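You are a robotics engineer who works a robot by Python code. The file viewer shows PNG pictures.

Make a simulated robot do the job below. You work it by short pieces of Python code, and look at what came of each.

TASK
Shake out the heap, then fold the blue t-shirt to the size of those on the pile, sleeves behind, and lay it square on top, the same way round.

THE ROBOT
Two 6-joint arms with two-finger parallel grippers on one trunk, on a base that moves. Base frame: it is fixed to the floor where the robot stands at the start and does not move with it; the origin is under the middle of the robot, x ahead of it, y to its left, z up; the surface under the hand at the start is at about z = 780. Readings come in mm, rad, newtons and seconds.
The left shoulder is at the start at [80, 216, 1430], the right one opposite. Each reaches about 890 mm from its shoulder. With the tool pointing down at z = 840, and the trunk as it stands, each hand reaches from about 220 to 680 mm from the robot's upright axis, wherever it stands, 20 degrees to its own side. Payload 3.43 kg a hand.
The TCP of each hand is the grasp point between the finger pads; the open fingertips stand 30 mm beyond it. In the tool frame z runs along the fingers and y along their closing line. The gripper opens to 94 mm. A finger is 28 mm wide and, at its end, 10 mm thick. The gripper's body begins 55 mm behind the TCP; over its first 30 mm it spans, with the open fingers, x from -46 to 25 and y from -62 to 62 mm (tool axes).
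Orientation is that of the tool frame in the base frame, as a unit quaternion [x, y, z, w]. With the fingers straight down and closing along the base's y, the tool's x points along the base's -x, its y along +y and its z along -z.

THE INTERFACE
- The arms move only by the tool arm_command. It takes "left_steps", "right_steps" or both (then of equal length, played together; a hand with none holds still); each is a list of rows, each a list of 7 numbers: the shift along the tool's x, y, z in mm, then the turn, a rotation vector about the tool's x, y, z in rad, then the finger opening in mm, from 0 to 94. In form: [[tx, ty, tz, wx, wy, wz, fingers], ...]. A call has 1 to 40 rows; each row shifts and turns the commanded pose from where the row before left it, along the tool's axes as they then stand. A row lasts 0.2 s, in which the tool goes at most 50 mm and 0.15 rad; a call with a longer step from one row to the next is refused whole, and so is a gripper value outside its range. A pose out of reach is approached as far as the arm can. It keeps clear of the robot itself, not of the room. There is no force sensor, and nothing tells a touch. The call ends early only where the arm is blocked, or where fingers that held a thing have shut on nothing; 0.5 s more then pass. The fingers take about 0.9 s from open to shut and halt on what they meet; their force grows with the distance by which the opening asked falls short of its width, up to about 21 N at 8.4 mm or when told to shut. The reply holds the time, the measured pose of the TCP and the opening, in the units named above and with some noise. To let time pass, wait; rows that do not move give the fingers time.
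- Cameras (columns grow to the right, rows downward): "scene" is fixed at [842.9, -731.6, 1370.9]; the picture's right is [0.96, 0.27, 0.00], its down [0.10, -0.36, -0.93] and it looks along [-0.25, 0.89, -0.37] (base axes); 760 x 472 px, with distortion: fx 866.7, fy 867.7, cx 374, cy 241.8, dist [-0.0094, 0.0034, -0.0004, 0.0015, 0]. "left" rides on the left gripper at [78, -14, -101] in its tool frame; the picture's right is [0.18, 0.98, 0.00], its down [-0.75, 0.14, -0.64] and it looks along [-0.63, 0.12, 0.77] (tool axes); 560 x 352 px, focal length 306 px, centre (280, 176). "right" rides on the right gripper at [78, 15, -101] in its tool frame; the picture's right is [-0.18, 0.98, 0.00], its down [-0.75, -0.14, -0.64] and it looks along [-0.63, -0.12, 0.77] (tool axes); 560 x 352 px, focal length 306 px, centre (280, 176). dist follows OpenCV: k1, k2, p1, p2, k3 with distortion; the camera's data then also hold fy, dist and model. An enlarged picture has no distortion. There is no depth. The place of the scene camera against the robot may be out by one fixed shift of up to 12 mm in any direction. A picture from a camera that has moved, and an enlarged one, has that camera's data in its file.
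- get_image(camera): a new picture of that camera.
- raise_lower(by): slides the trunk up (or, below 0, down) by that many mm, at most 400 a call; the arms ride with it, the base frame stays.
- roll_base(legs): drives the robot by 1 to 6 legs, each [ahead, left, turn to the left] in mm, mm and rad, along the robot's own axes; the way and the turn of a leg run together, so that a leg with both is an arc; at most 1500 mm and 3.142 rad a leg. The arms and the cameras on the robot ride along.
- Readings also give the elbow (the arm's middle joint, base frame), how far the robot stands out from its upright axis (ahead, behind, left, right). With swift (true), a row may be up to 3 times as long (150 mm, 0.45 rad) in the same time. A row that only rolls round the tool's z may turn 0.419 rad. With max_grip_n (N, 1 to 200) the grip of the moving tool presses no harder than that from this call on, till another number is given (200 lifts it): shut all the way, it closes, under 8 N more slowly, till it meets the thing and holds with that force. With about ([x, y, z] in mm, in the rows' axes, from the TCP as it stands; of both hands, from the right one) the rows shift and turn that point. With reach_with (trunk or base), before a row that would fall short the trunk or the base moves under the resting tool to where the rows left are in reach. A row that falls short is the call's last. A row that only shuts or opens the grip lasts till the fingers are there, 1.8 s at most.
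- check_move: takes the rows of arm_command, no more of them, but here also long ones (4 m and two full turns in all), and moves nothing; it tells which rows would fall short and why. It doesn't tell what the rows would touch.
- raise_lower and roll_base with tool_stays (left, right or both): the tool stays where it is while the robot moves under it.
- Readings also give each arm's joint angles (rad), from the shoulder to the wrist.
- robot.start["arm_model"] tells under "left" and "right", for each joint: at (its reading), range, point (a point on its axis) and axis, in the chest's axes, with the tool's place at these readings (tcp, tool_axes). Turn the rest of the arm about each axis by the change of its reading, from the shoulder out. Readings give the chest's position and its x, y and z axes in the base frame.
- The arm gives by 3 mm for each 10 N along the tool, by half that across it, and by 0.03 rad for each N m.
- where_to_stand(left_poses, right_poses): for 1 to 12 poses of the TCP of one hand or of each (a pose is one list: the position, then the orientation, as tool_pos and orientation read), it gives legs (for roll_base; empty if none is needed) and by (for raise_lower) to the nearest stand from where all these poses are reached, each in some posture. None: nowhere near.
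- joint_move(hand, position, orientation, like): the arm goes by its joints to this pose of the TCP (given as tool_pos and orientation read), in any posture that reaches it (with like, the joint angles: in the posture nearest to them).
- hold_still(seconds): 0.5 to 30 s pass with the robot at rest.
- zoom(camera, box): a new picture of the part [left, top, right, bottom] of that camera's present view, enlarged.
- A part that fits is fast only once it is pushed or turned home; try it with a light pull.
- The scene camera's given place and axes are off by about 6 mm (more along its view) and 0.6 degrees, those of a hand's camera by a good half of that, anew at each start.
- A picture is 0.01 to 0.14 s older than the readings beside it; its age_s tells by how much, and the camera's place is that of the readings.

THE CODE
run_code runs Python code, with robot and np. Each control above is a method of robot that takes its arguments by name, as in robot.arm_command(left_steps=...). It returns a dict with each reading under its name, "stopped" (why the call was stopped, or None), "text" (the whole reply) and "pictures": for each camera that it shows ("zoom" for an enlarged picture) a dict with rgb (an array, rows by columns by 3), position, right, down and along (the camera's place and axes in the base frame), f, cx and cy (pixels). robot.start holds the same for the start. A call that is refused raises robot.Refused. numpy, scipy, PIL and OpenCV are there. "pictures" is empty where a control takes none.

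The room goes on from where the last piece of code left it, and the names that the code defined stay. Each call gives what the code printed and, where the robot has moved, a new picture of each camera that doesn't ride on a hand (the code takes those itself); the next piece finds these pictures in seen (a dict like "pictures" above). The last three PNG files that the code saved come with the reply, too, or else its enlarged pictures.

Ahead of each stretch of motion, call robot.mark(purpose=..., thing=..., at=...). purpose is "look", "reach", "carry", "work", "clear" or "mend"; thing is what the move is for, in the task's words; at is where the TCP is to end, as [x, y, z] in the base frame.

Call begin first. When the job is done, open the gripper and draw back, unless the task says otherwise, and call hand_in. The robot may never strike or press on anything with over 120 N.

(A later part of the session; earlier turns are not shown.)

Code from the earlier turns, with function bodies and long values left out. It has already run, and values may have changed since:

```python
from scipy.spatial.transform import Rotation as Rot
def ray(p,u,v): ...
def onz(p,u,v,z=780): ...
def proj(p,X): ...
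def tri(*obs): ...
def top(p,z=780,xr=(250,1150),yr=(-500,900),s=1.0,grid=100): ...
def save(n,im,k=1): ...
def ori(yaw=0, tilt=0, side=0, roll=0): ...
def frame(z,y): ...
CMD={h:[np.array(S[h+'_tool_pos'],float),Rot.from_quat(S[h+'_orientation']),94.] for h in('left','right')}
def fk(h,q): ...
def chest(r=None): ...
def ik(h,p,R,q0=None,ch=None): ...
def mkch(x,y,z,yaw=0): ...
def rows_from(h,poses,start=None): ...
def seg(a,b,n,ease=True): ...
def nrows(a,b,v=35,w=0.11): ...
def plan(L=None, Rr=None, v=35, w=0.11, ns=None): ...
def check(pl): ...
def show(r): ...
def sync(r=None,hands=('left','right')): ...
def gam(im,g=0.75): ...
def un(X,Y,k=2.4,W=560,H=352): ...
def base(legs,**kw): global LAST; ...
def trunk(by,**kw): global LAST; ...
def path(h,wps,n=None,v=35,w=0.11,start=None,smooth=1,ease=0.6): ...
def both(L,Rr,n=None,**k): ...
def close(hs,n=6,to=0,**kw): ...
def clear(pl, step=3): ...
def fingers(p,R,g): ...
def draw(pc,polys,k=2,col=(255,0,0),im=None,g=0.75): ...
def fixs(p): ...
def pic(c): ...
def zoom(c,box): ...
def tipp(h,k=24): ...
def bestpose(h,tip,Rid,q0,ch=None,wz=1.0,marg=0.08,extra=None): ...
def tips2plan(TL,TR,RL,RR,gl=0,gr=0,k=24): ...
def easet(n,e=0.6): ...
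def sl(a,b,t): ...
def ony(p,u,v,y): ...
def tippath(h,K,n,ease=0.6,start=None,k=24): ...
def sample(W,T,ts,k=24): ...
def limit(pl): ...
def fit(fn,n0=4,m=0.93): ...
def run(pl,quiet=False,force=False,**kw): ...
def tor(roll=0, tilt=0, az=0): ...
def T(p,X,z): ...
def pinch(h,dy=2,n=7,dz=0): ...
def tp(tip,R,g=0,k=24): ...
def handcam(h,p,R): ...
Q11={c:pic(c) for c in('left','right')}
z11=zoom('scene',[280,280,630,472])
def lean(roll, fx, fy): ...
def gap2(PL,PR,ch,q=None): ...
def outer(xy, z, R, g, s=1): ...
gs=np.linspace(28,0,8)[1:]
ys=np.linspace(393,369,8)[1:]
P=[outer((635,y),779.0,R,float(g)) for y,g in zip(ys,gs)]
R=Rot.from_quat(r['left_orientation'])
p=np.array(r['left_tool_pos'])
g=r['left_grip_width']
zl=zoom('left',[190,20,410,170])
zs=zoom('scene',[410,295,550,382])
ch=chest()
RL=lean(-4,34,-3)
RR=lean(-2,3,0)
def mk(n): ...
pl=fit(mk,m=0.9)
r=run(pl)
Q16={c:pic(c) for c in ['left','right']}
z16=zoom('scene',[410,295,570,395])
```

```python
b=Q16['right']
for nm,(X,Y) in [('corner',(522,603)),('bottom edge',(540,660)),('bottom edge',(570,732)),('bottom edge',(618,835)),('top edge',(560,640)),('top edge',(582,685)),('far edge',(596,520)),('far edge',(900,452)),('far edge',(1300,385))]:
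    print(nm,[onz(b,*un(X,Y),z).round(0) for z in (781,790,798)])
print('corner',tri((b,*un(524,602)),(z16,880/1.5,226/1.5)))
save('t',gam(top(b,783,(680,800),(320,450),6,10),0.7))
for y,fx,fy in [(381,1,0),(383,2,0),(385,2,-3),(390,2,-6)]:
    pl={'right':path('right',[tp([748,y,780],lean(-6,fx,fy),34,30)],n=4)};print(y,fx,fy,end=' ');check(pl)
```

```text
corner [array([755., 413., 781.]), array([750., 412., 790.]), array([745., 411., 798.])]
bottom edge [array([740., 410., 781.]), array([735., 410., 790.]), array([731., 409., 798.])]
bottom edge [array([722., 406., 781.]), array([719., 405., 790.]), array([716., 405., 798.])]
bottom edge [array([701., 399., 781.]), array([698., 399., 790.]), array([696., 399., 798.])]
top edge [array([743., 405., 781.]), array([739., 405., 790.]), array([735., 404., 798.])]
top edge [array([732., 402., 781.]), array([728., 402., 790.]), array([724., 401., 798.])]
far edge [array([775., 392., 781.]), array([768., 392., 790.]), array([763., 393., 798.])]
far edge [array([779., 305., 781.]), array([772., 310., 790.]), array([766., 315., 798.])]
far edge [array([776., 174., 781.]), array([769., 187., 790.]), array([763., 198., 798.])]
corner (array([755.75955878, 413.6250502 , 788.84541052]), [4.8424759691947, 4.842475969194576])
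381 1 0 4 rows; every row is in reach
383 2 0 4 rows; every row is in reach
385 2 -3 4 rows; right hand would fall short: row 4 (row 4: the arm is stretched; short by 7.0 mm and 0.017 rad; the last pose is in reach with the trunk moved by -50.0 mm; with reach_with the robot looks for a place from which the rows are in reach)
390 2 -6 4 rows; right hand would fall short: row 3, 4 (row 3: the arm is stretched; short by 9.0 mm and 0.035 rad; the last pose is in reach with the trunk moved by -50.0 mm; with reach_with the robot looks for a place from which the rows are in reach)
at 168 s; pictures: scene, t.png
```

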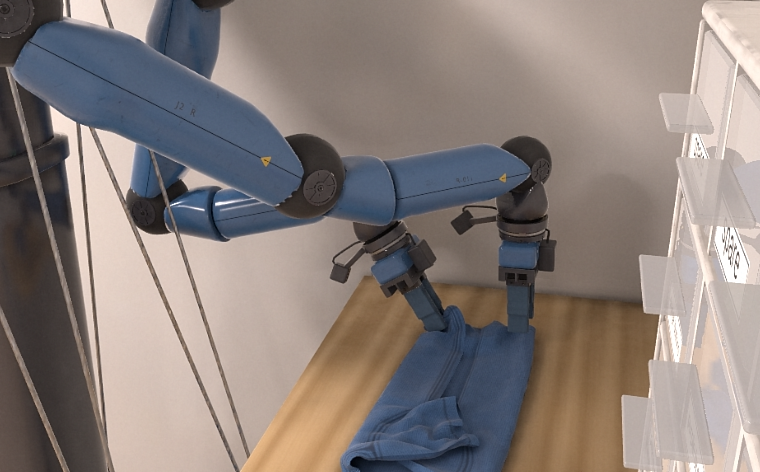

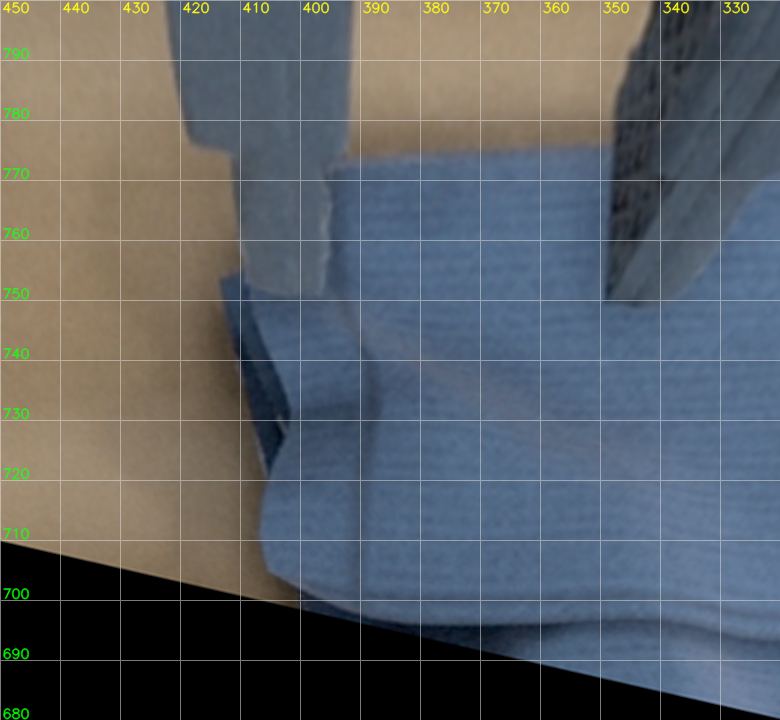

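```python
RR=lean(3,1.5,-0.5)
pl={'right':path('right',[tp([746,381,792],RR,34,30),tp([746,381,779.8],RR,34,30)],n=5,ease=0.7)}
robot.mark(purpose='reach',thing='far hem corner of the blue t-shirt',at=list(map(float,pl['right'][-1][0].round())))
r=run(pl)
def soles(r,h):
    R=Rot.from_quat(r[h+'_orientation']);p=np.array(r[h+'_tool_pos']);g=r[h+'_grip_width']
    print(h,'+y sole',(p+R.apply([0,g/2+4,30])).round(1),'-y sole',(p+R.apply([0,-g/2-4,30])).round(1))
soles(r,'right')
zr=zoom('right',[170,20,390,170]);save('zr',gam(zr['rgb'],0.55)[::-1,::-1].copy(),2.2)
```

```text
t 169.3 stopped: None
left [616.4, 369.6, 820.4] err [-1.8 -0.9  0.6] 0.003 grip 6.5 q [-0.003, -0.396, 0.0, 2.232, 0.051, -1.248, -0.068]
right [744.8, 382.0, 814.3] err [-0.4  0.7  4.5] 0.009 grip 33.7 q [-0.77, 0.953, 0.0, 0.44, -0.021, -1.377, 0.724]
base [213.4, 165.7, -0.003] chest [211.5, 164.6, 1290.6]
right +y sole [744.6 402.8 784.3] -y sole [746.6 361.1 784.4]
at 169 s; pictures: scene, zr.png
```

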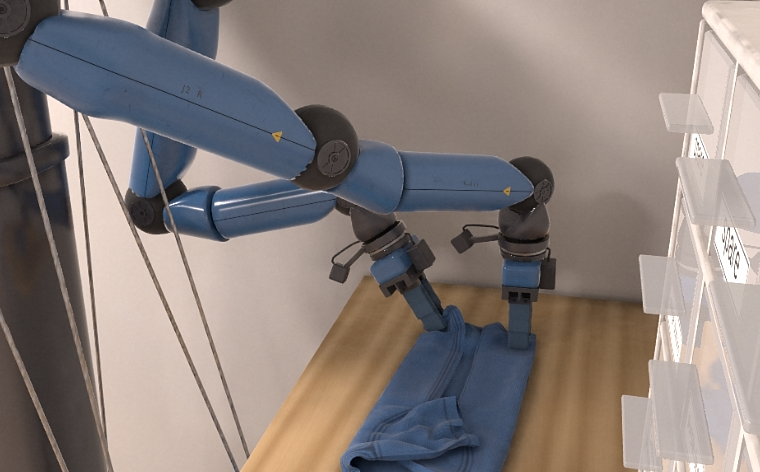

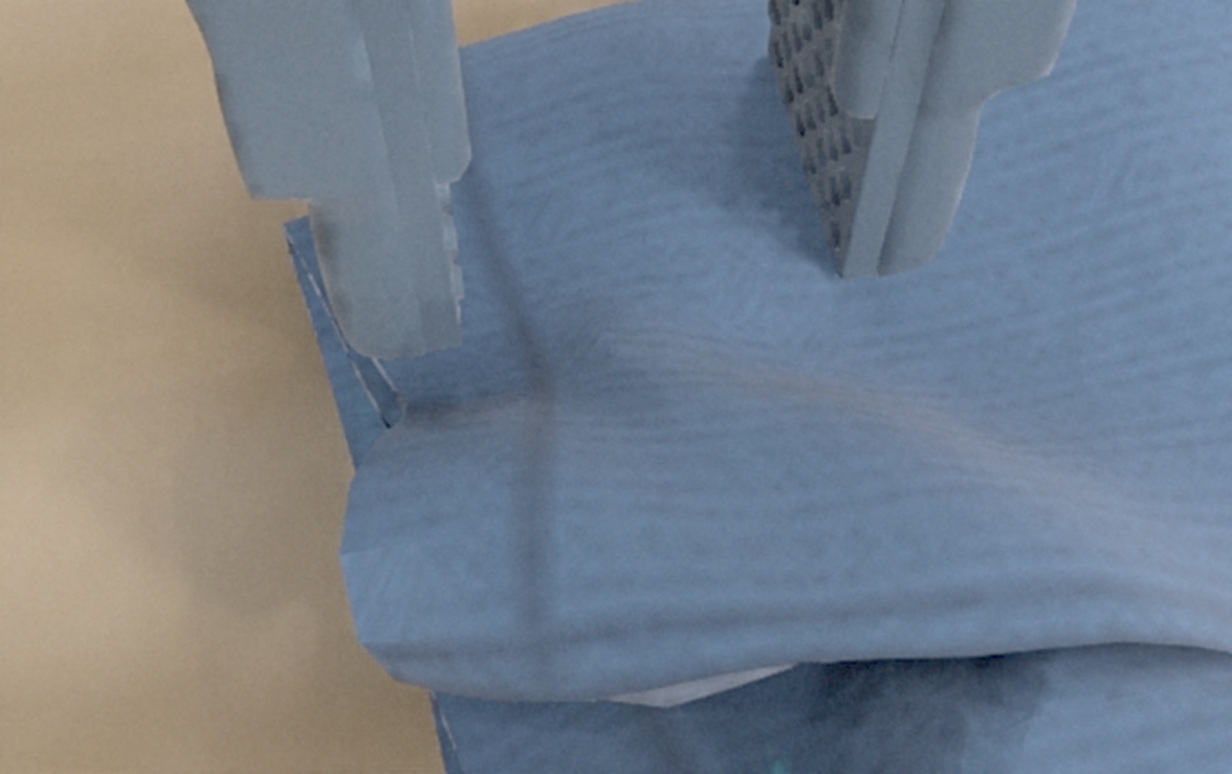

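```python
R=lean(3,1.5,-1.5)
gs=np.linspace(31,0,8)[1:];ys=np.linspace(398,370,8)[1:]
P=[outer((745.5,y),781.5,R,float(g)) for y,g in zip(ys,gs)]
pl={'right':P+[P[-1]]};check(pl)
robot.mark(purpose='work',thing='pinch the hem of the blue t-shirt',at=list(map(float,P[-1][0].round())))
r=run(pl);soles(r,'right')
zr=zoom('right',[170,20,390,170]);save('zr',gam(zr['rgb'],0.55)[::-1,::-1].copy(),2.2)
zs=zoom('scene',[330,290,600,458]);save('zs',gam(zs['rgb'],0.6),1.5)
```

```text
8 rows; every row is in reach
t 171.1 stopped: None
left [616.6, 370.2, 820.0] err [-1.6 -0.3  0.2] 0.005 grip 6.5 q [-0.003, -0.396, 0.0, 2.234, 0.051, -1.248, -0.068]
right [745.2, 373.2, 814.7] err [0.5 2.4 3.1] 0.006 grip 6.1 q [-0.763, 0.906, 0.0, 0.538, -0.035, -1.438, 0.714]
base [213.4, 165.8, -0.003] chest [212.2, 165.4, 1290.4]
right +y sole [745.7 379.6 784.6] -y sole [746.4 365.5 784.9]
at 171 s; pictures: scene, zr.png, zs.png
```

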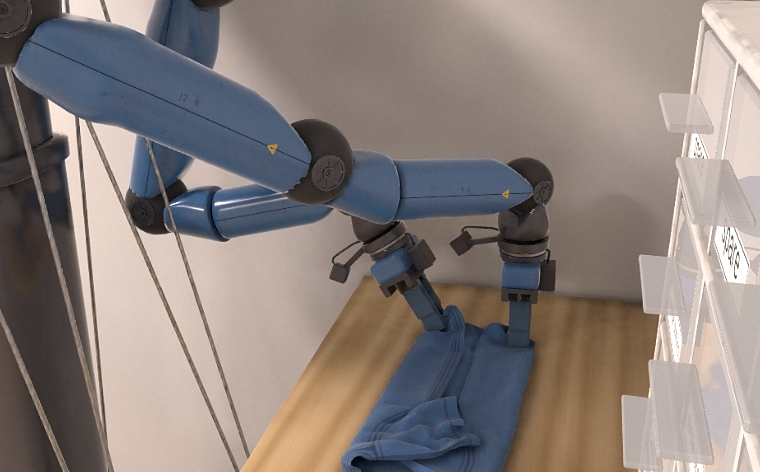

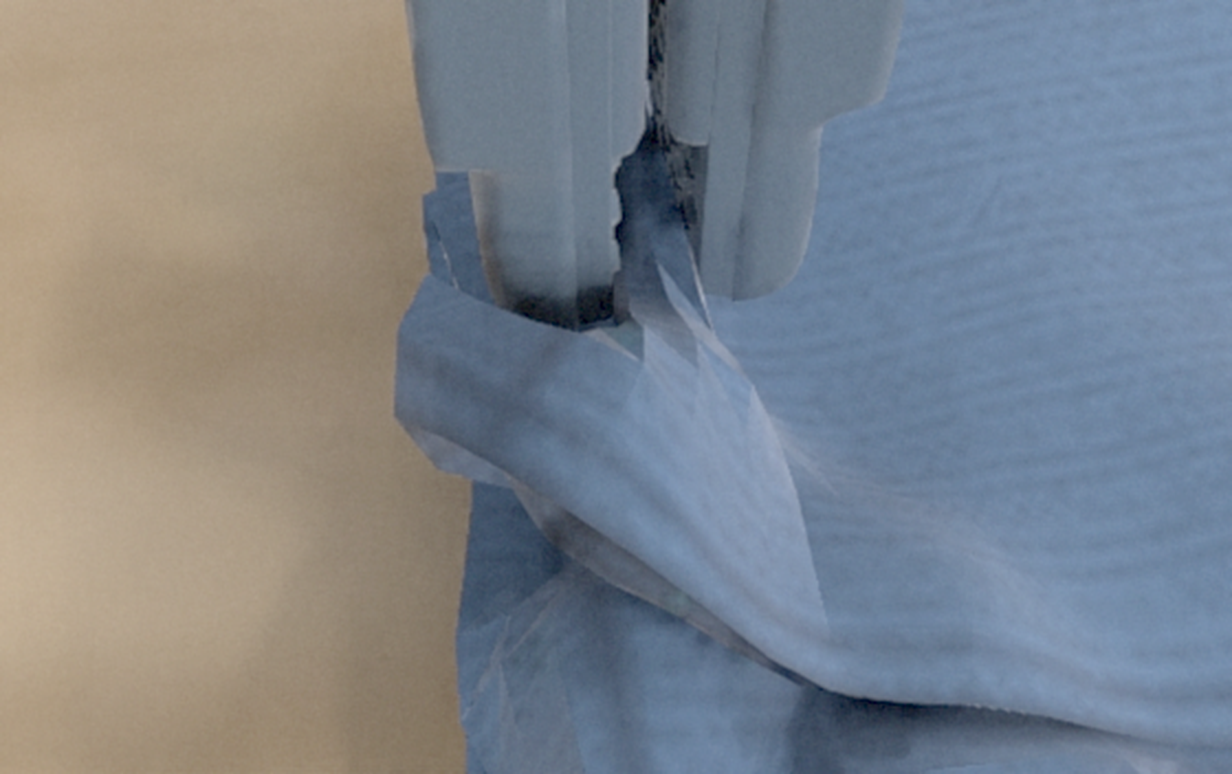

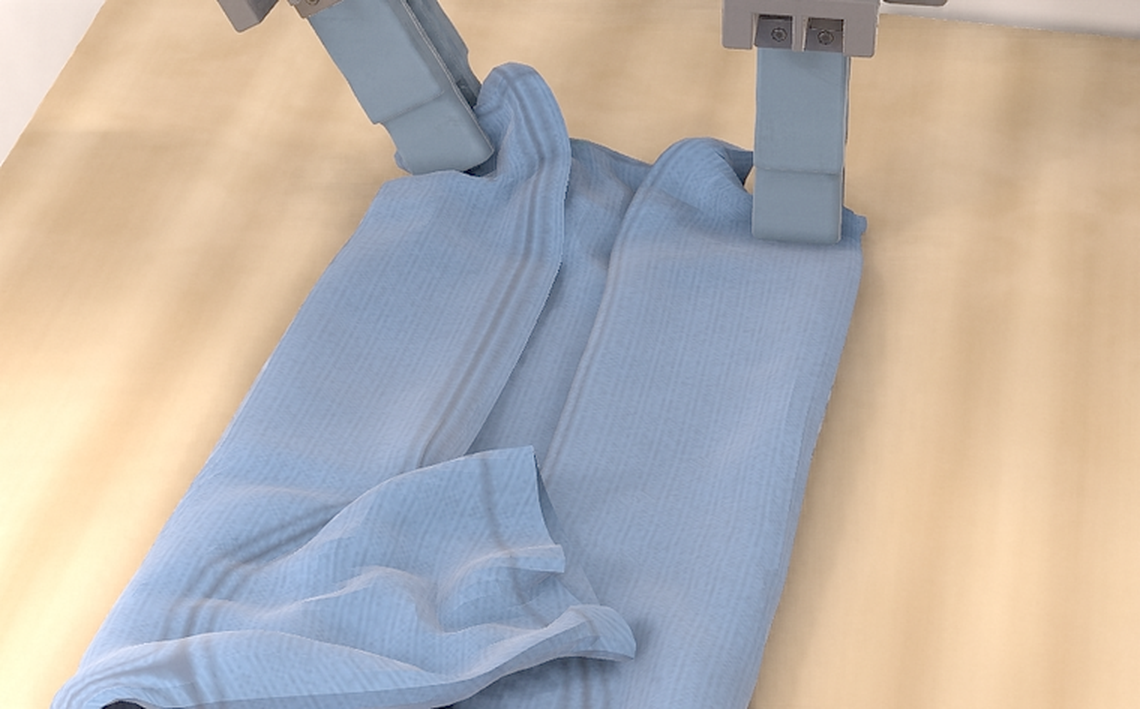

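```python
z17=zoom('scene',[320,330,560,472])
im=np.hstack([gam(top(z11,795,(560,800),(30,260),2.5,20),0.65),gam(top(z17,795,(560,800),(30,260),2.5,20),0.65)])
save('t',im)
im=gam(top(Q11['right'],785,(560,800),(-60,200),3.5,20),0.65);save('t2',im)
```

```text
at 171 s; pictures: t.png, t2.png
```

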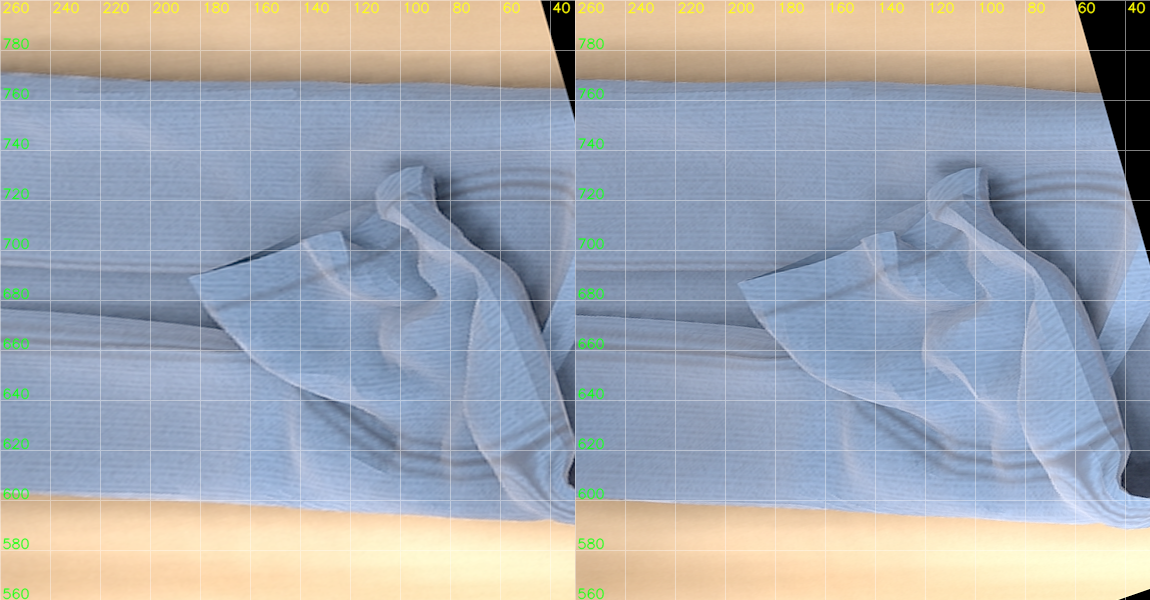

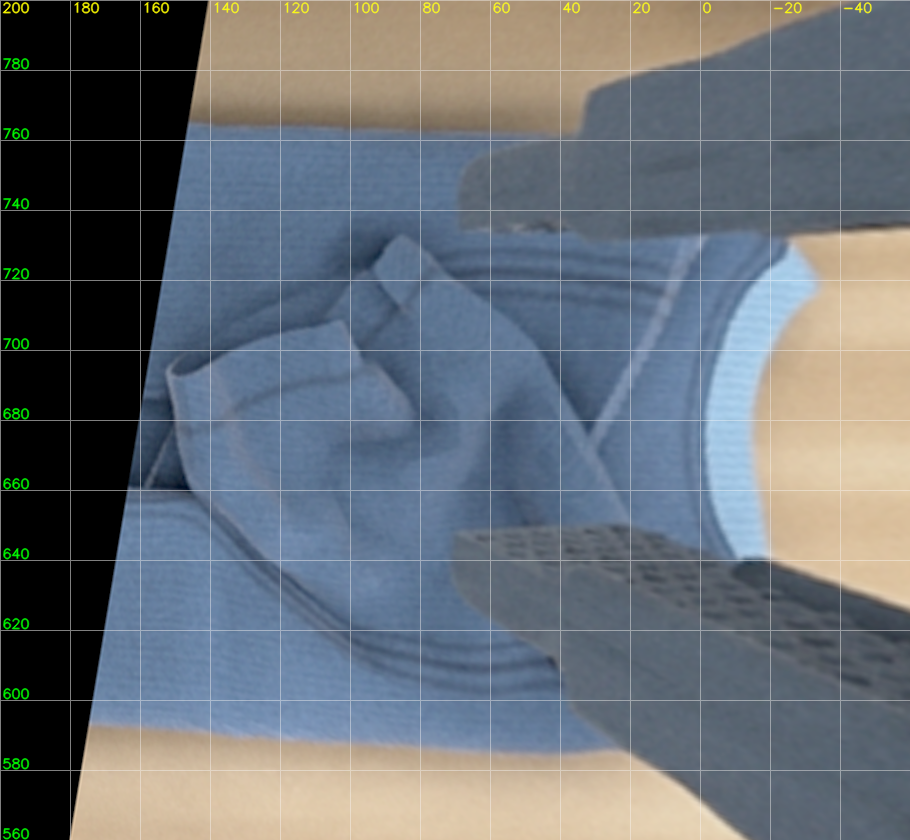

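```python
KK=[(366,803,34,-2,2,0),(348,838,36,0,4,6),(290,892,42,0,10,15),(200,922,45,0,13,25),(110,898,42,-2,11,34),(52,850,38,-4,8,41),(27,815,34,-5,5,45)]
def mk(n):
    KL=[];KR=[];T=[0];pr=(369,790)
    for y,z,lx,ly,rx,ry in KK:
        s=(369-y)/342
        KL.append(tp([635-21*s,y,z+(3 if y>360 else 0)],lean(-4+2*s,lx,ly),0,30));KR.append(tp([745.5-13.5*s,y,z-(8 if y<30 else 0)],lean(3-5*s,rx,ry),0,30))
        T.append(T[-1]+np.hypot(y-pr[0],z-pr[1])+8);pr=(y,z)
    T=np.array(T)/T[-1];t=easet(n,0.7)
    return {'left':sample(tippath('left',KL,0,k=30),T,t,k=30),'right':sample(tippath('right',KR,0,k=30),T,t,k=30)}
pl=mk(24);print(limit(pl));clear(pl,1);check(pl)
for i in range(0,24,2): print(i,(pl['left'][i][0]+pl['left'][i][1].apply([0,0,30])).round(),(pl['right'][i][0]+pl['right'][i][1].apply([0,0,30])).round())
```

```text
0.5526041425248036
gap 15 (at 3) xmax 802 ymax 471 zmin(body) 821 ikerr 0.0 0.0 [-1.05  0.1   0.    1.82 -0.46 -1.53  0.94] [ 0.21  0.21  0.    1.56  0.81 -1.78  0.  ]
24 rows; left hand would fall short: row 19, 20, 21, 22, 23, 24 (row 19: the arm would meet the robot's body; short by 18.0 mm and 0.017 rad; no clear posture reaches the last pose from here; it does with the base -100.0 mm ahead and 0.0 to the left; it does with the tool turned by [-0.209, 0.0, -0.14] rad about the base axes; with reach_with the robot looks for a place from which the rows are in reach)
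0 [635. 368. 799.] [745. 369. 789.]
2 [635. 362. 813.] [745. 362. 811.]
4 [634. 349. 837.] [745. 349. 836.]
6 [632. 320. 864.] [744. 320. 864.]
8 [630. 284. 894.] [742. 284. 894.]
10 [627. 235. 910.] [740. 235. 910.]
12 [624. 185. 918.] [738. 185. 918.]
14 [621. 135. 905.] [736. 135. 905.]
16 [618.  94. 885.] [735.  94. 885.]
18 [616.  63. 859.] [733.  63. 859.]
20 [615.  43. 837.] [733.  43. 834.]
22 [614.  31. 820.] [732.  31. 813.]
at 171 s; pictures: scene
```

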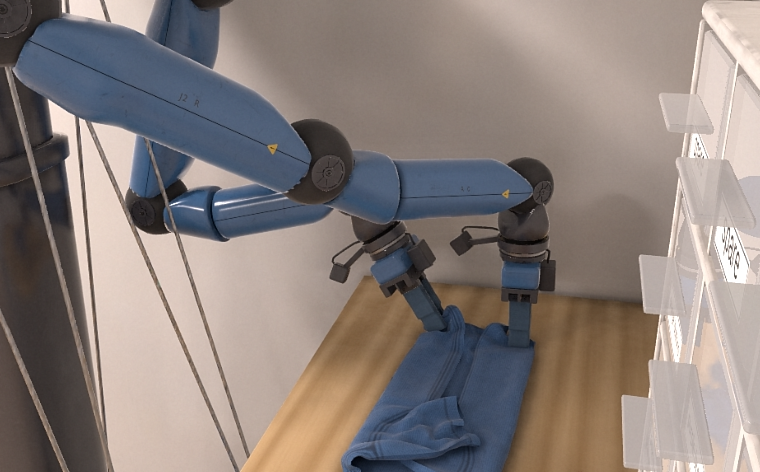

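```python
ch=mkch(213,41,1290.5)
for (y,z,lx,ly,rx,ry) in [(137,905,40,0,11,20),(80,875,36,3,9,33),(80,875,32,0,9,33),(27,815,32,8,5,45),(27,815,28,0,5,45),(27,815,24,0,3,45),(27,815,30,12,3,50),(27,815,26,6,0,50)]:
    s=(369-y)/342
    print((y,z,lx,ly,rx,ry),gap2(tp([635-21*s,y,z],lean(-2,lx,ly),0,30),tp([745.5-13.5*s,y,z-8],lean(-2,rx,ry),0,30),ch))
KK=[(366,803,34,-2,2,0),(350,838,36,0,4,6),(310,884,39,0,8,14),(262,906,40,0,11,20)]
def mk(n):
    KL=[];KR=[];T=[0];pr=(369,790)
    for y,z,lx,ly,rx,ry in KK:
        s=(369-y)/342
        KL.append(tp([635-21*s,y,z+(3 if y>360 else 0)],lean(-4+2*s,lx,ly),0,30));KR.append(tp([745.5-13.5*s,y,z],lean(3-5*s,rx,ry),0,30))
        T.append(T[-1]+np.hypot(y-pr[0],z-pr[1])+8);pr=(y,z)
    T=np.array(T)/T[-1];t=easet(n,0.7)
    return {'left':sample(tippath('left',KL,0,k=30),T,t,k=30),'right':sample(tippath('right',KR,0,k=30),T,t,k=30)}
pl=mk(10);print(limit(pl));clear(pl,1);check(pl)
```

```text
(137, 905, 40, 0, 11, 20) gap   16 ymax  342 xmax  771 zmin  885 err 0.0 0.0 wd 297 495 [-0.59 -0.29  0.    2.47 -0.37 -1.58  0.44] [-0.53  0.4   0.    1.75  0.21 -1.8   0.64]
(80, 875, 36, 3, 9, 33) gap   13 ymax  321 xmax  774 zmin  879 err 0.0 0.0 wd 348 484 [-0.79 -0.17  0.    2.3  -0.47 -1.68  0.59] [-0.3   0.25  0.    1.79  0.5  -1.68  0.49]
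(80, 875, 32, 0, 9, 33) gap    8 ymax  316 xmax  774 zmin  879 err 0.0 0.0 wd 344 484 [-0.72 -0.15  0.    2.31 -0.36 -1.72  0.55] [-0.3   0.25  0.    1.79  0.5  -1.68  0.49]
(27, 815, 32, 8, 5, 45) gap   19 ymax  305 xmax  782 zmin  821 err 0.0 0.0 wd 429 529 [-0.92 -0.05  0.    2.01 -0.53 -1.69  0.75] [-0.08  0.19  0.    1.59  0.77 -1.58  0.21]
(27, 815, 28, 0, 5, 45) gap   21 ymax  305 xmax  782 zmin  821 err 0.0 0.0 wd 411 529 [-0.83 -0.08  0.    2.08 -0.35 -1.64  0.7 ] [-0.08  0.19  0.    1.59  0.77 -1.58  0.21]
(27, 815, 24, 0, 3, 45) gap   19 ymax  305 xmax  786 zmin  821 err 0.0 0.0 wd 414 535 [-0.79 -0.05  0.    2.06 -0.3  -1.71  0.67] [-0.08  0.21  0.    1.57  0.78 -1.61  0.22]
(27, 815, 30, 12, 3, 50) gap   21 ymax  305 xmax  786 zmin  812 err 0.0 0.0 wd 442 543 [-0.93 -0.    0.    1.96 -0.55 -1.76  0.73] [-0.05  0.2   0.    1.53  0.87 -1.59  0.17]
(27, 815, 26, 6, 0, 50) gap   27 ymax  305 xmax  792 zmin  812 err 0.0 0.0 wd 427 552 [-0.86 -0.02  0.    2.02 -0.42 -1.75  0.7 ] [-0.05  0.23  0.    1.49  0.87 -1.63  0.18]
0.501197250213494
gap 15 (at 4) xmax 801 ymax 463 zmin(body) 840 ikerr 0.0 0.0 [-0.57 -0.27  0.    2.46 -0.35 -1.58  0.4 ] [-0.52  0.42  0.    1.74  0.21 -1.81  0.58]
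10 rows; every row is in reach
at 171 s; pictures: scene
```

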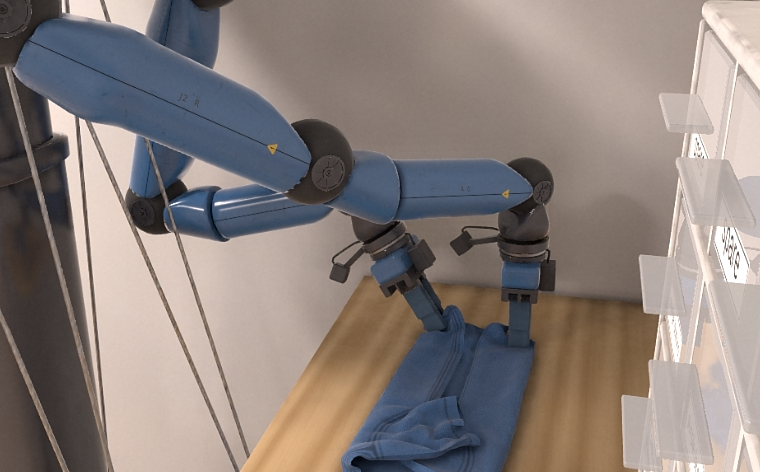

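```python
robot.mark(purpose='work',thing='fold the blue t-shirt in half',at=[732,27,828])
r=run(pl)
Q18={c:pic(c) for c in ['left','right']}
save('qr',gam(Q18['right']['rgb'],0.65)[::-1,::-1].copy(),2.0)
zs=zoom('scene',[280,230,620,472]);save('zs',gam(zs['rgb'],0.6),1.5)
```

```text
t 173.5 stopped: None
left [607.7, 261.4, 928.6] err [-1.4 -0.6 -0.4] 0.003 grip 6.5 q [-0.581, -0.272, 0.0, 2.463, -0.361, -1.578, 0.407]
right [735.3, 252.1, 932.7] err [-0.4  0.3 -1. ] 0.008 grip 5.4 q [-0.52, 0.424, 0.0, 1.74, 0.215, -1.817, 0.585]
base [213.4, 165.7, -0.003] chest [213.3, 165.4, 1290.4]
at 174 s; pictures: scene, qr.png, zs.png
```

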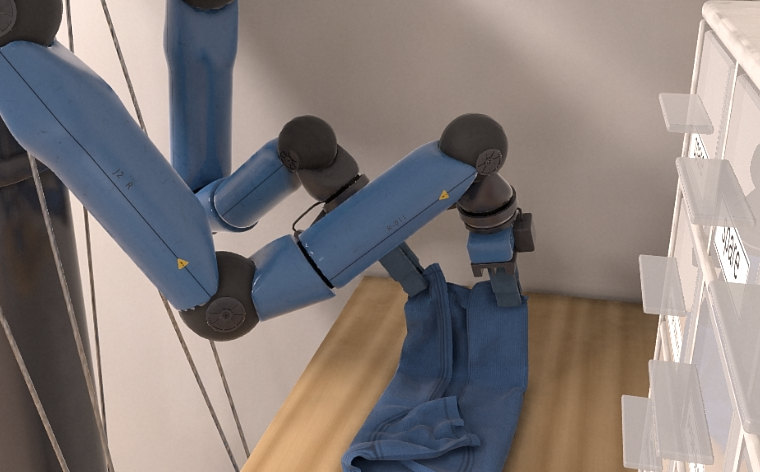

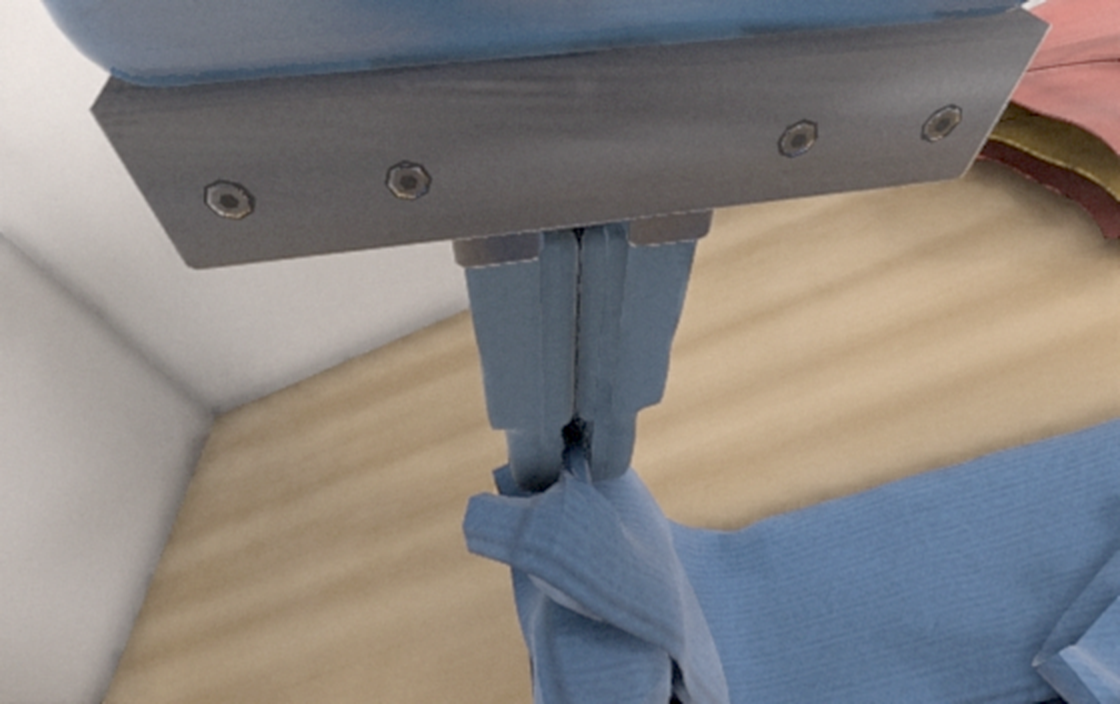

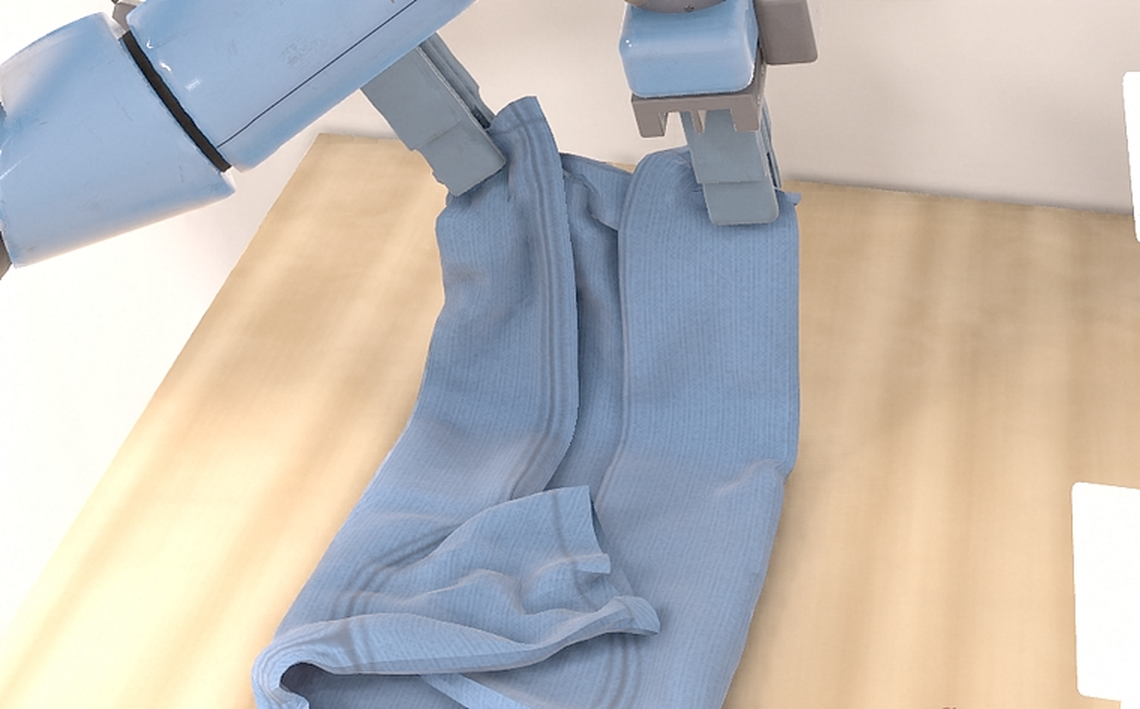

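```python
robot.mark(purpose='work',thing='fold the blue t-shirt in half',at=[732,127,933])
r=base([[-4,-124,0]])
Q19={c:pic(c) for c in ['left','right']}
save('qr',gam(Q19['right']['rgb'],0.65)[::-1,::-1].copy(),2.0)
save('ql',gam(Q19['left']['rgb'],0.7)[::-1,::-1].copy(),2.0)
z19=zoom('scene',[280,260,620,472]);save('zs',gam(z19['rgb'],0.6),1.5)
print(tipp('left',30),tipp('right',30))
```

```text
t 175.5 stopped: None
left [604.8, 136.4, 928.6] err [0. 0. 0.] 0.0 grip 6.5 q [-0.578, -0.271, 0.0, 2.461, -0.358, -1.576, 0.405]
right [732.1, 126.5, 933.2] err [0. 0. 0.] 0.0 grip 5.4 q [-0.522, 0.424, 0.0, 1.74, 0.209, -1.817, 0.585]
base [209.3, 38.8, -0.002] chest [209.5, 41.5, 1290.4]
[560.0, 380.0, 350.0, 350.0]
[624.09208144 136.33246961 905.62586164] [737.64798655 136.62295825 905.50982915]
at 176 s; pictures: scene, qr.png, ql.png, zs.png
```

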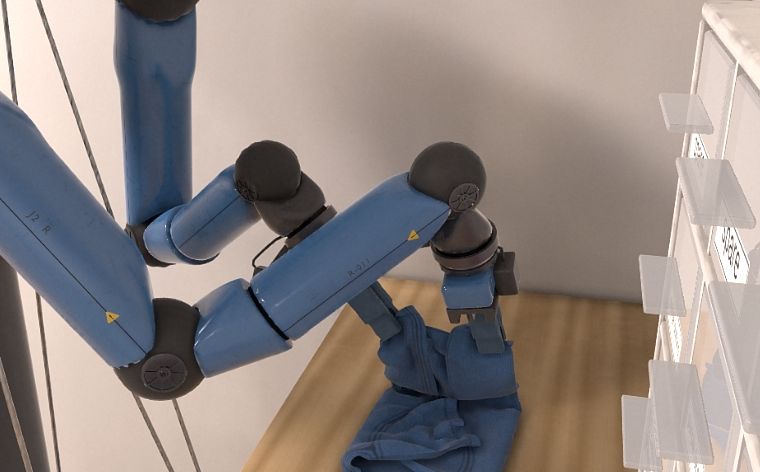

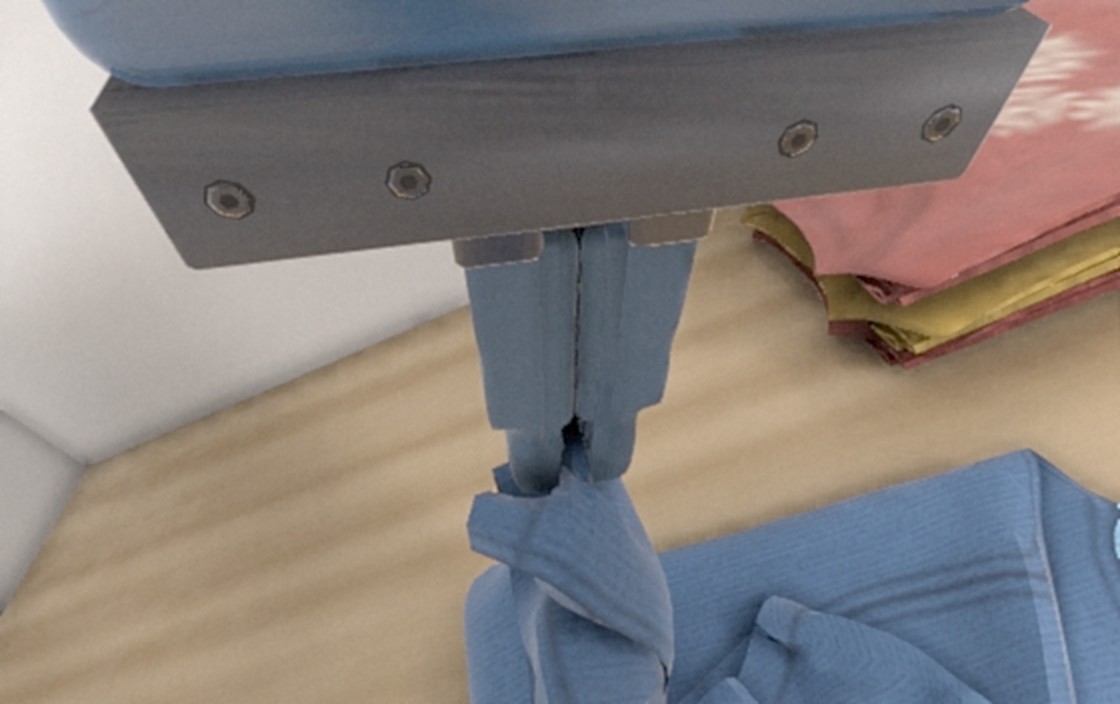

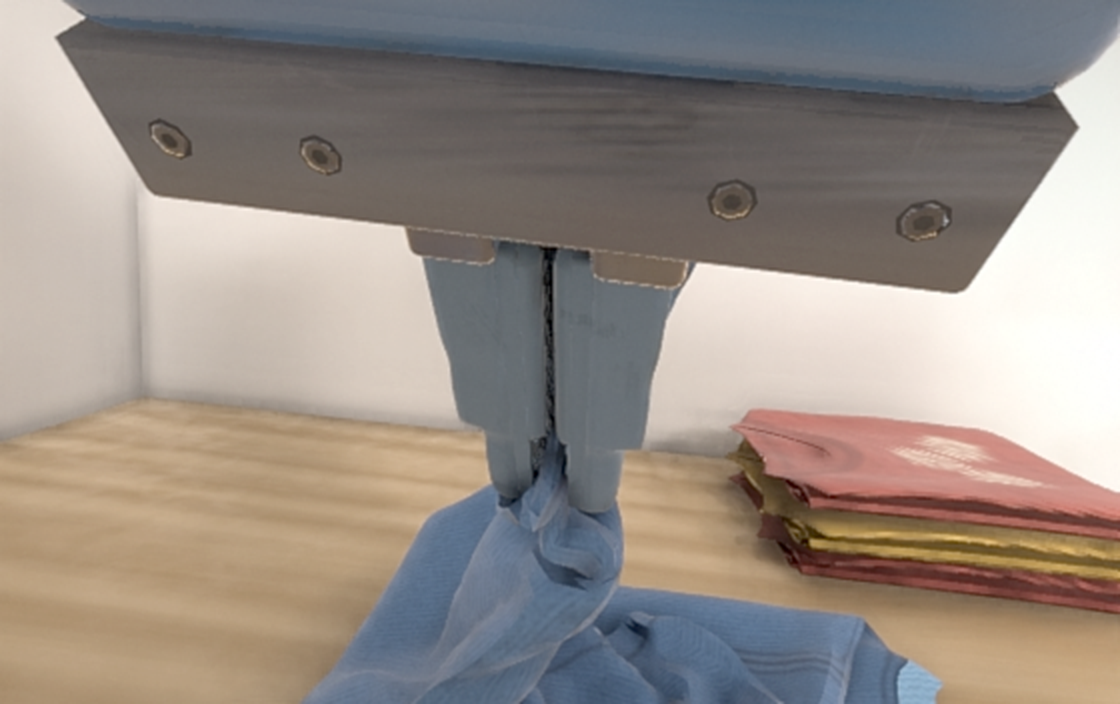

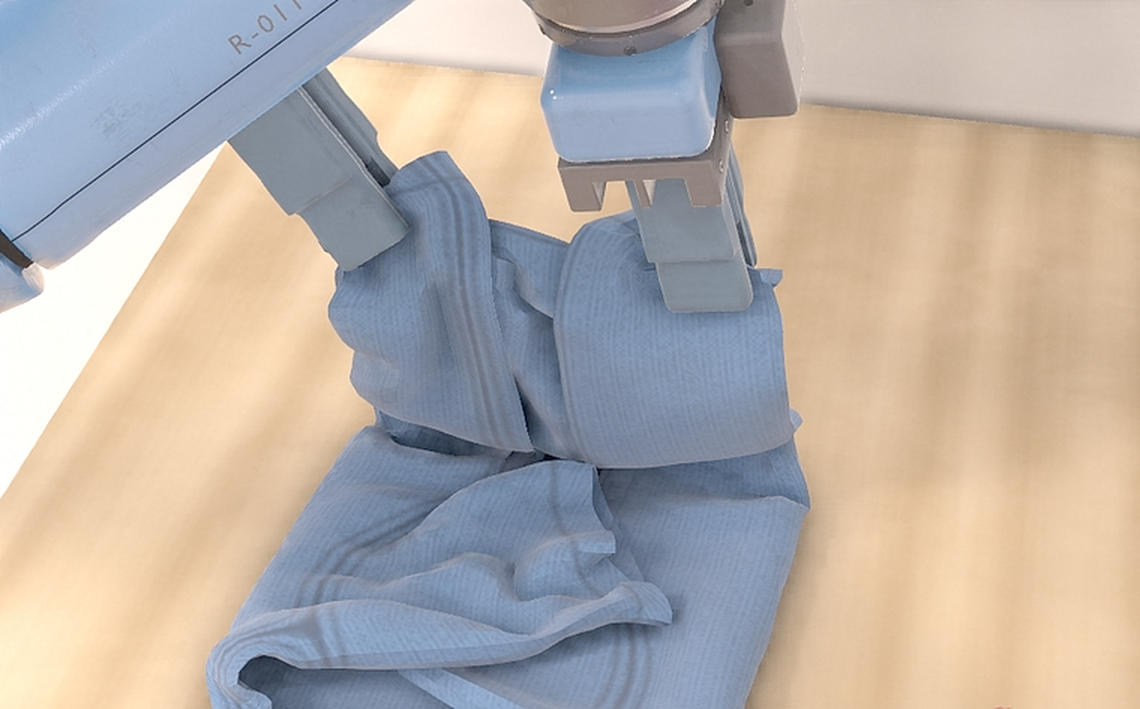

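```python
a,b=Q19['left'],Q19['right']
print('far shoulder',tri((a,*un(862,617,2.0)),(b,*un(1028,450,2.0))), onz(b,*un(1028,450,2.0),786))
print('far neck tip',[onz(a,*un(942,684,2.0),z).round() for z in (782,787)])
print('collar start',tri((a,*un(908,660,2.0)),(b,*un(1119,500,2.0))))
rr=robot.get_image(camera='left');print(rr.keys());print(rr['text'][:900])
print(a['position'],CMD['left'][0]+CMD['left'][1].apply([78,-14,-101]))
save('t',gam(top(b,785,(660,860),(-60,260),3,20),0.65))
```

```text
far shoulder (array([761.17764622,  -5.50010464, 790.50366576]), [0.2258550823779781, 0.22585508237796065]) [763.70763715  -7.51927634 786.        ]
far neck tip [array([731., -29., 782.]), array([723., -25., 787.])]
collar start (array([736.00069517, -16.83497166, 787.75335929]), [0.4070495723555927, 0.40704957235556494])
dict_keys(['stopped', 'text', 'taken', 'pictures'])
taken
[478.9 129.2 956.8] [479.5766655  127.23536591 955.36053024]
at 176 s; pictures: t.png
```

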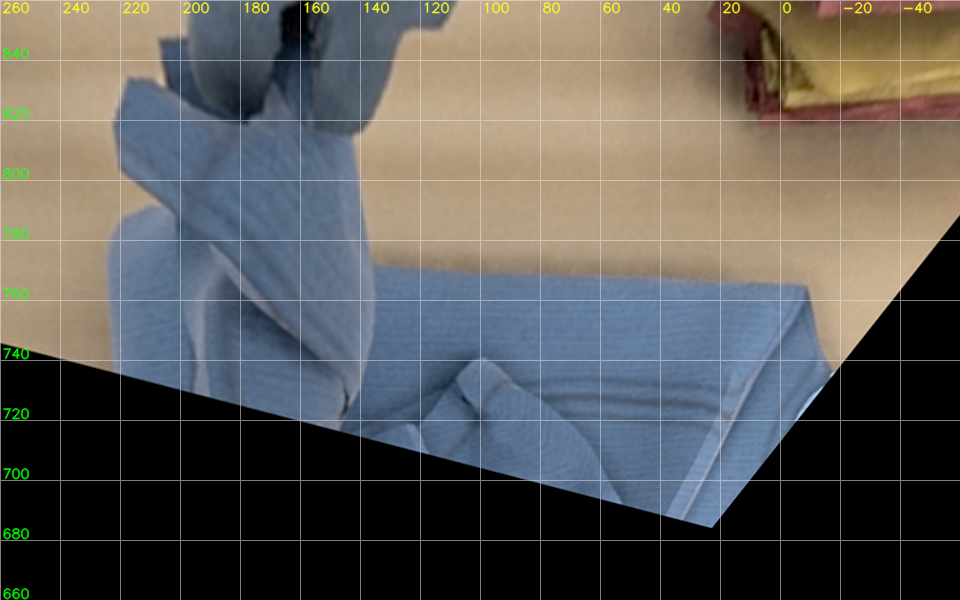

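```python
KK=[(95,889,38,0,9,30),(50,852,34,3,5,42),(22,816,28,5,1,50)]
def mk(n):
    KL=[];KR=[];T=[0];pr=(136,905)
    for y,z,lx,ly,rx,ry in KK:
        s=(136-y)/114
        KL.append(tp([624-7*s,y,z],lean(-2.5,lx,ly),0,30));KR.append(tp([737.6-2*s,y,z-8*s],lean(-0.5-1.5*s,rx,ry),0,30))
        T.append(T[-1]+np.hypot(y-pr[0],z-pr[1])+8);pr=(y,z)
    T=np.array(T)/T[-1];t=easet(n,0.7)
    return {'left':sample(tippath('left',KL,0,k=30),T,t,k=30),'right':sample(tippath('right',KR,0,k=30),T,t,k=30)}
pl=mk(11);print(limit(pl));clear(pl,1);check(pl)
robot.mark(purpose='work',thing='fold the blue t-shirt in half',at=list(map(float,pl['right'][-1][0].round())))
r=run(pl)
Q20={c:pic(c) for c in ['left','right']}
save('qr',gam(Q20['right']['rgb'],0.65)[::-1,::-1].copy(),2.0)
save('ql',gam(Q20['left']['rgb'],0.7)[::-1,::-1].copy(),2.0)
z20=zoom('scene',[280,300,560,472]);save('zs',gam(z20['rgb'],0.6),1.5)
```

```text
0.48646621752596064
gap 16 (at 1) xmax 794 ymax 338 zmin(body) 813 ikerr 0.0 0.0 [-0.86 -0.02  0.    2.01 -0.43 -1.71  0.7 ] [-0.04  0.25  0.    1.47  0.87 -1.62  0.17]
11 rows; every row is in reach
t 178.5 stopped: None
left [603.0, 19.3, 842.1] err [ 0.1 -0.2 -0.3] 0.004 grip 6.5 q [-0.864, -0.021, 0.0, 2.009, -0.431, -1.71, 0.7]
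right [734.7, -0.7, 827.0] err [-0.4  0.3 -0.3] 0.005 grip 5.2 q [-0.04, 0.241, 0.0, 1.482, 0.874, -1.62, 0.169]
base [209.3, 39.0, -0.002] chest [209.8, 41.6, 1290.4]
at 180 s; pictures: scene, qr.png, ql.png, zs.png
```

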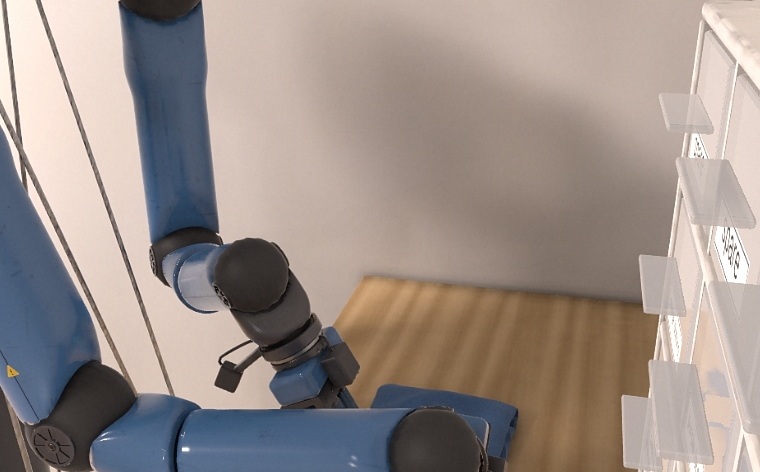

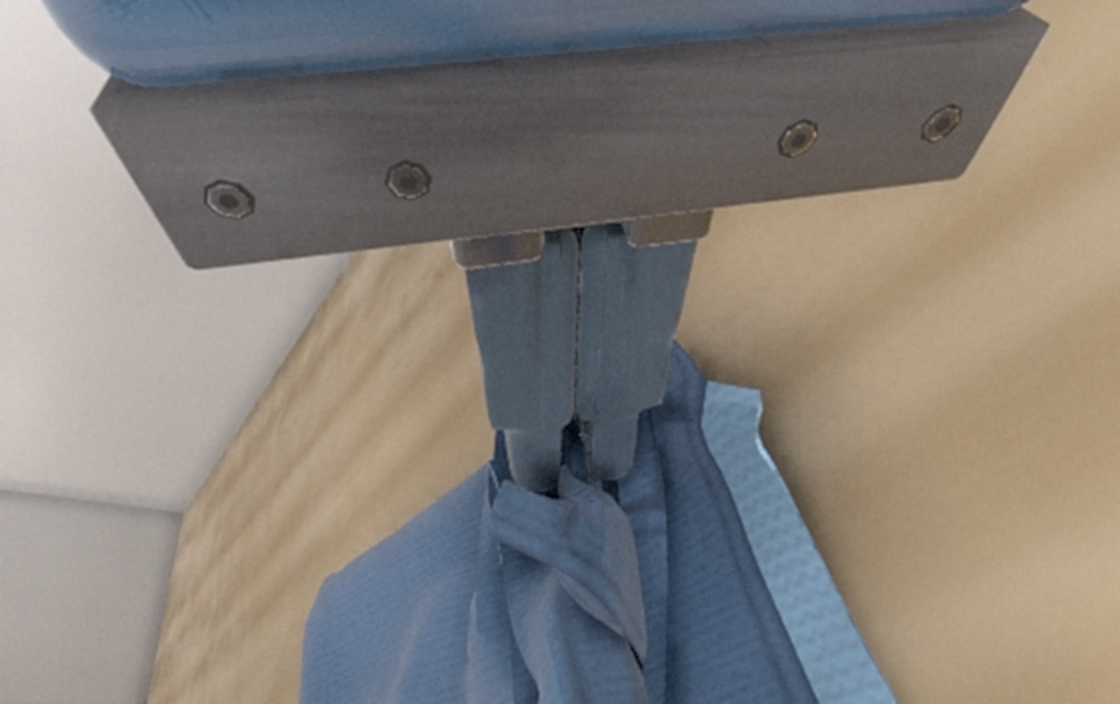

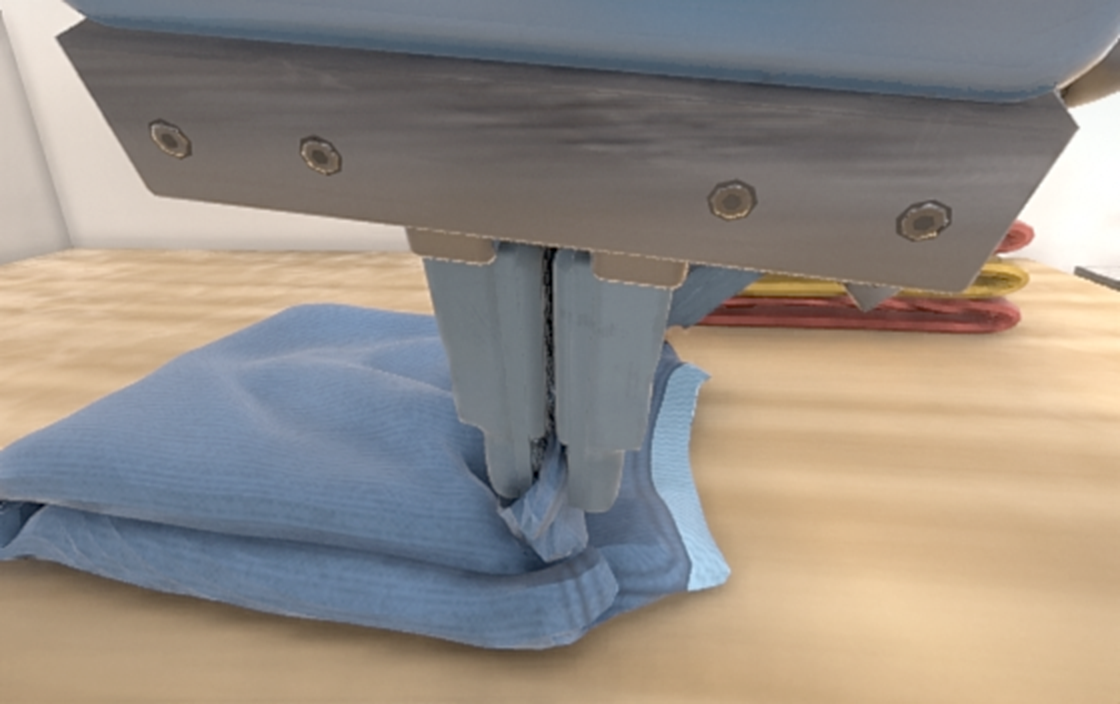

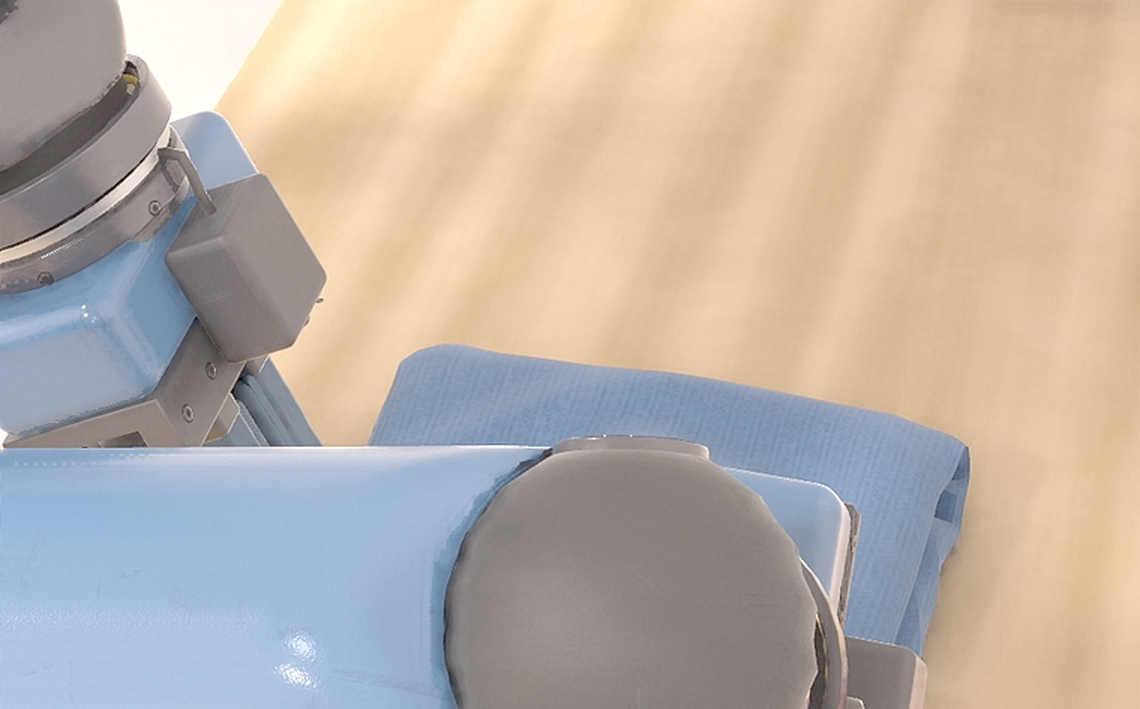

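```python
a,b=Q20['left'],Q20['right']
print('far neck tip',tri((a,*un(708,377,2.0)),(b,*un(760,392,2.0))))
print('near neck tip',[onz(a,*un(729,575,2.0),z).round() for z in (782,787,792)])
print('near shoulder',[onz(a,*un(575,640,2.0),z).round() for z in (782,787,792)])
print('near edge',[onz(a,*un(X,Y,2.0),783).round() for X,Y in [(500,648),(300,618),(20,558)]])
print('fold far corner',tri((a,*un(300,304,2.0)),(b,*un(328,577,2.0)),(z20,955/1.5,440/1.5)))
for X,Y in [(440,346),(600,366),(750,386),(900,415),(965,447)]:
    print('fold silhouette',[onz(z20,X/1.5,Y/1.5,z).round() for z in (805,815)])
print('fold near',tri((a,*un(3,455,2.0)),(z20,402/1.5,362/1.5)))
```

```text
far neck tip (array([723.15156096, -22.9968368 , 790.80604885]), [0.1182794293901505, 0.11827942939015662])
near neck tip [array([616., -21., 782.]), array([610., -19., 787.]), array([605., -18., 792.])]
near shoulder [array([591.,  16., 782.]), array([586.,  16., 787.]), array([581.,  15., 792.])]
near edge [array([585.,  33., 783.]), array([588.,  82., 783.]), array([598., 171., 783.])]
fold far corner (array([764.09694945, 175.62664893, 802.3903271 ]), [3.6340987493962587, 5.2248139730846415, 2.4415989643623663])
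fold silhouette [array([602., 182., 805.]), array([607., 166., 815.])]
fold silhouette [array([652., 184., 805.]), array([656., 168., 815.])]
fold silhouette [array([699., 186., 805.]), array([701., 169., 815.])]
fold silhouette [array([745., 182., 805.]), array([746., 166., 815.])]
fold silhouette [array([765., 170., 805.]), array([767., 154., 815.])]
fold near (array([596.87756676, 158.7764738 , 815.10293995]), [2.5205223378178747, 2.5205223378178343])
at 180 s; pictures: none, as the robot has not moved
```

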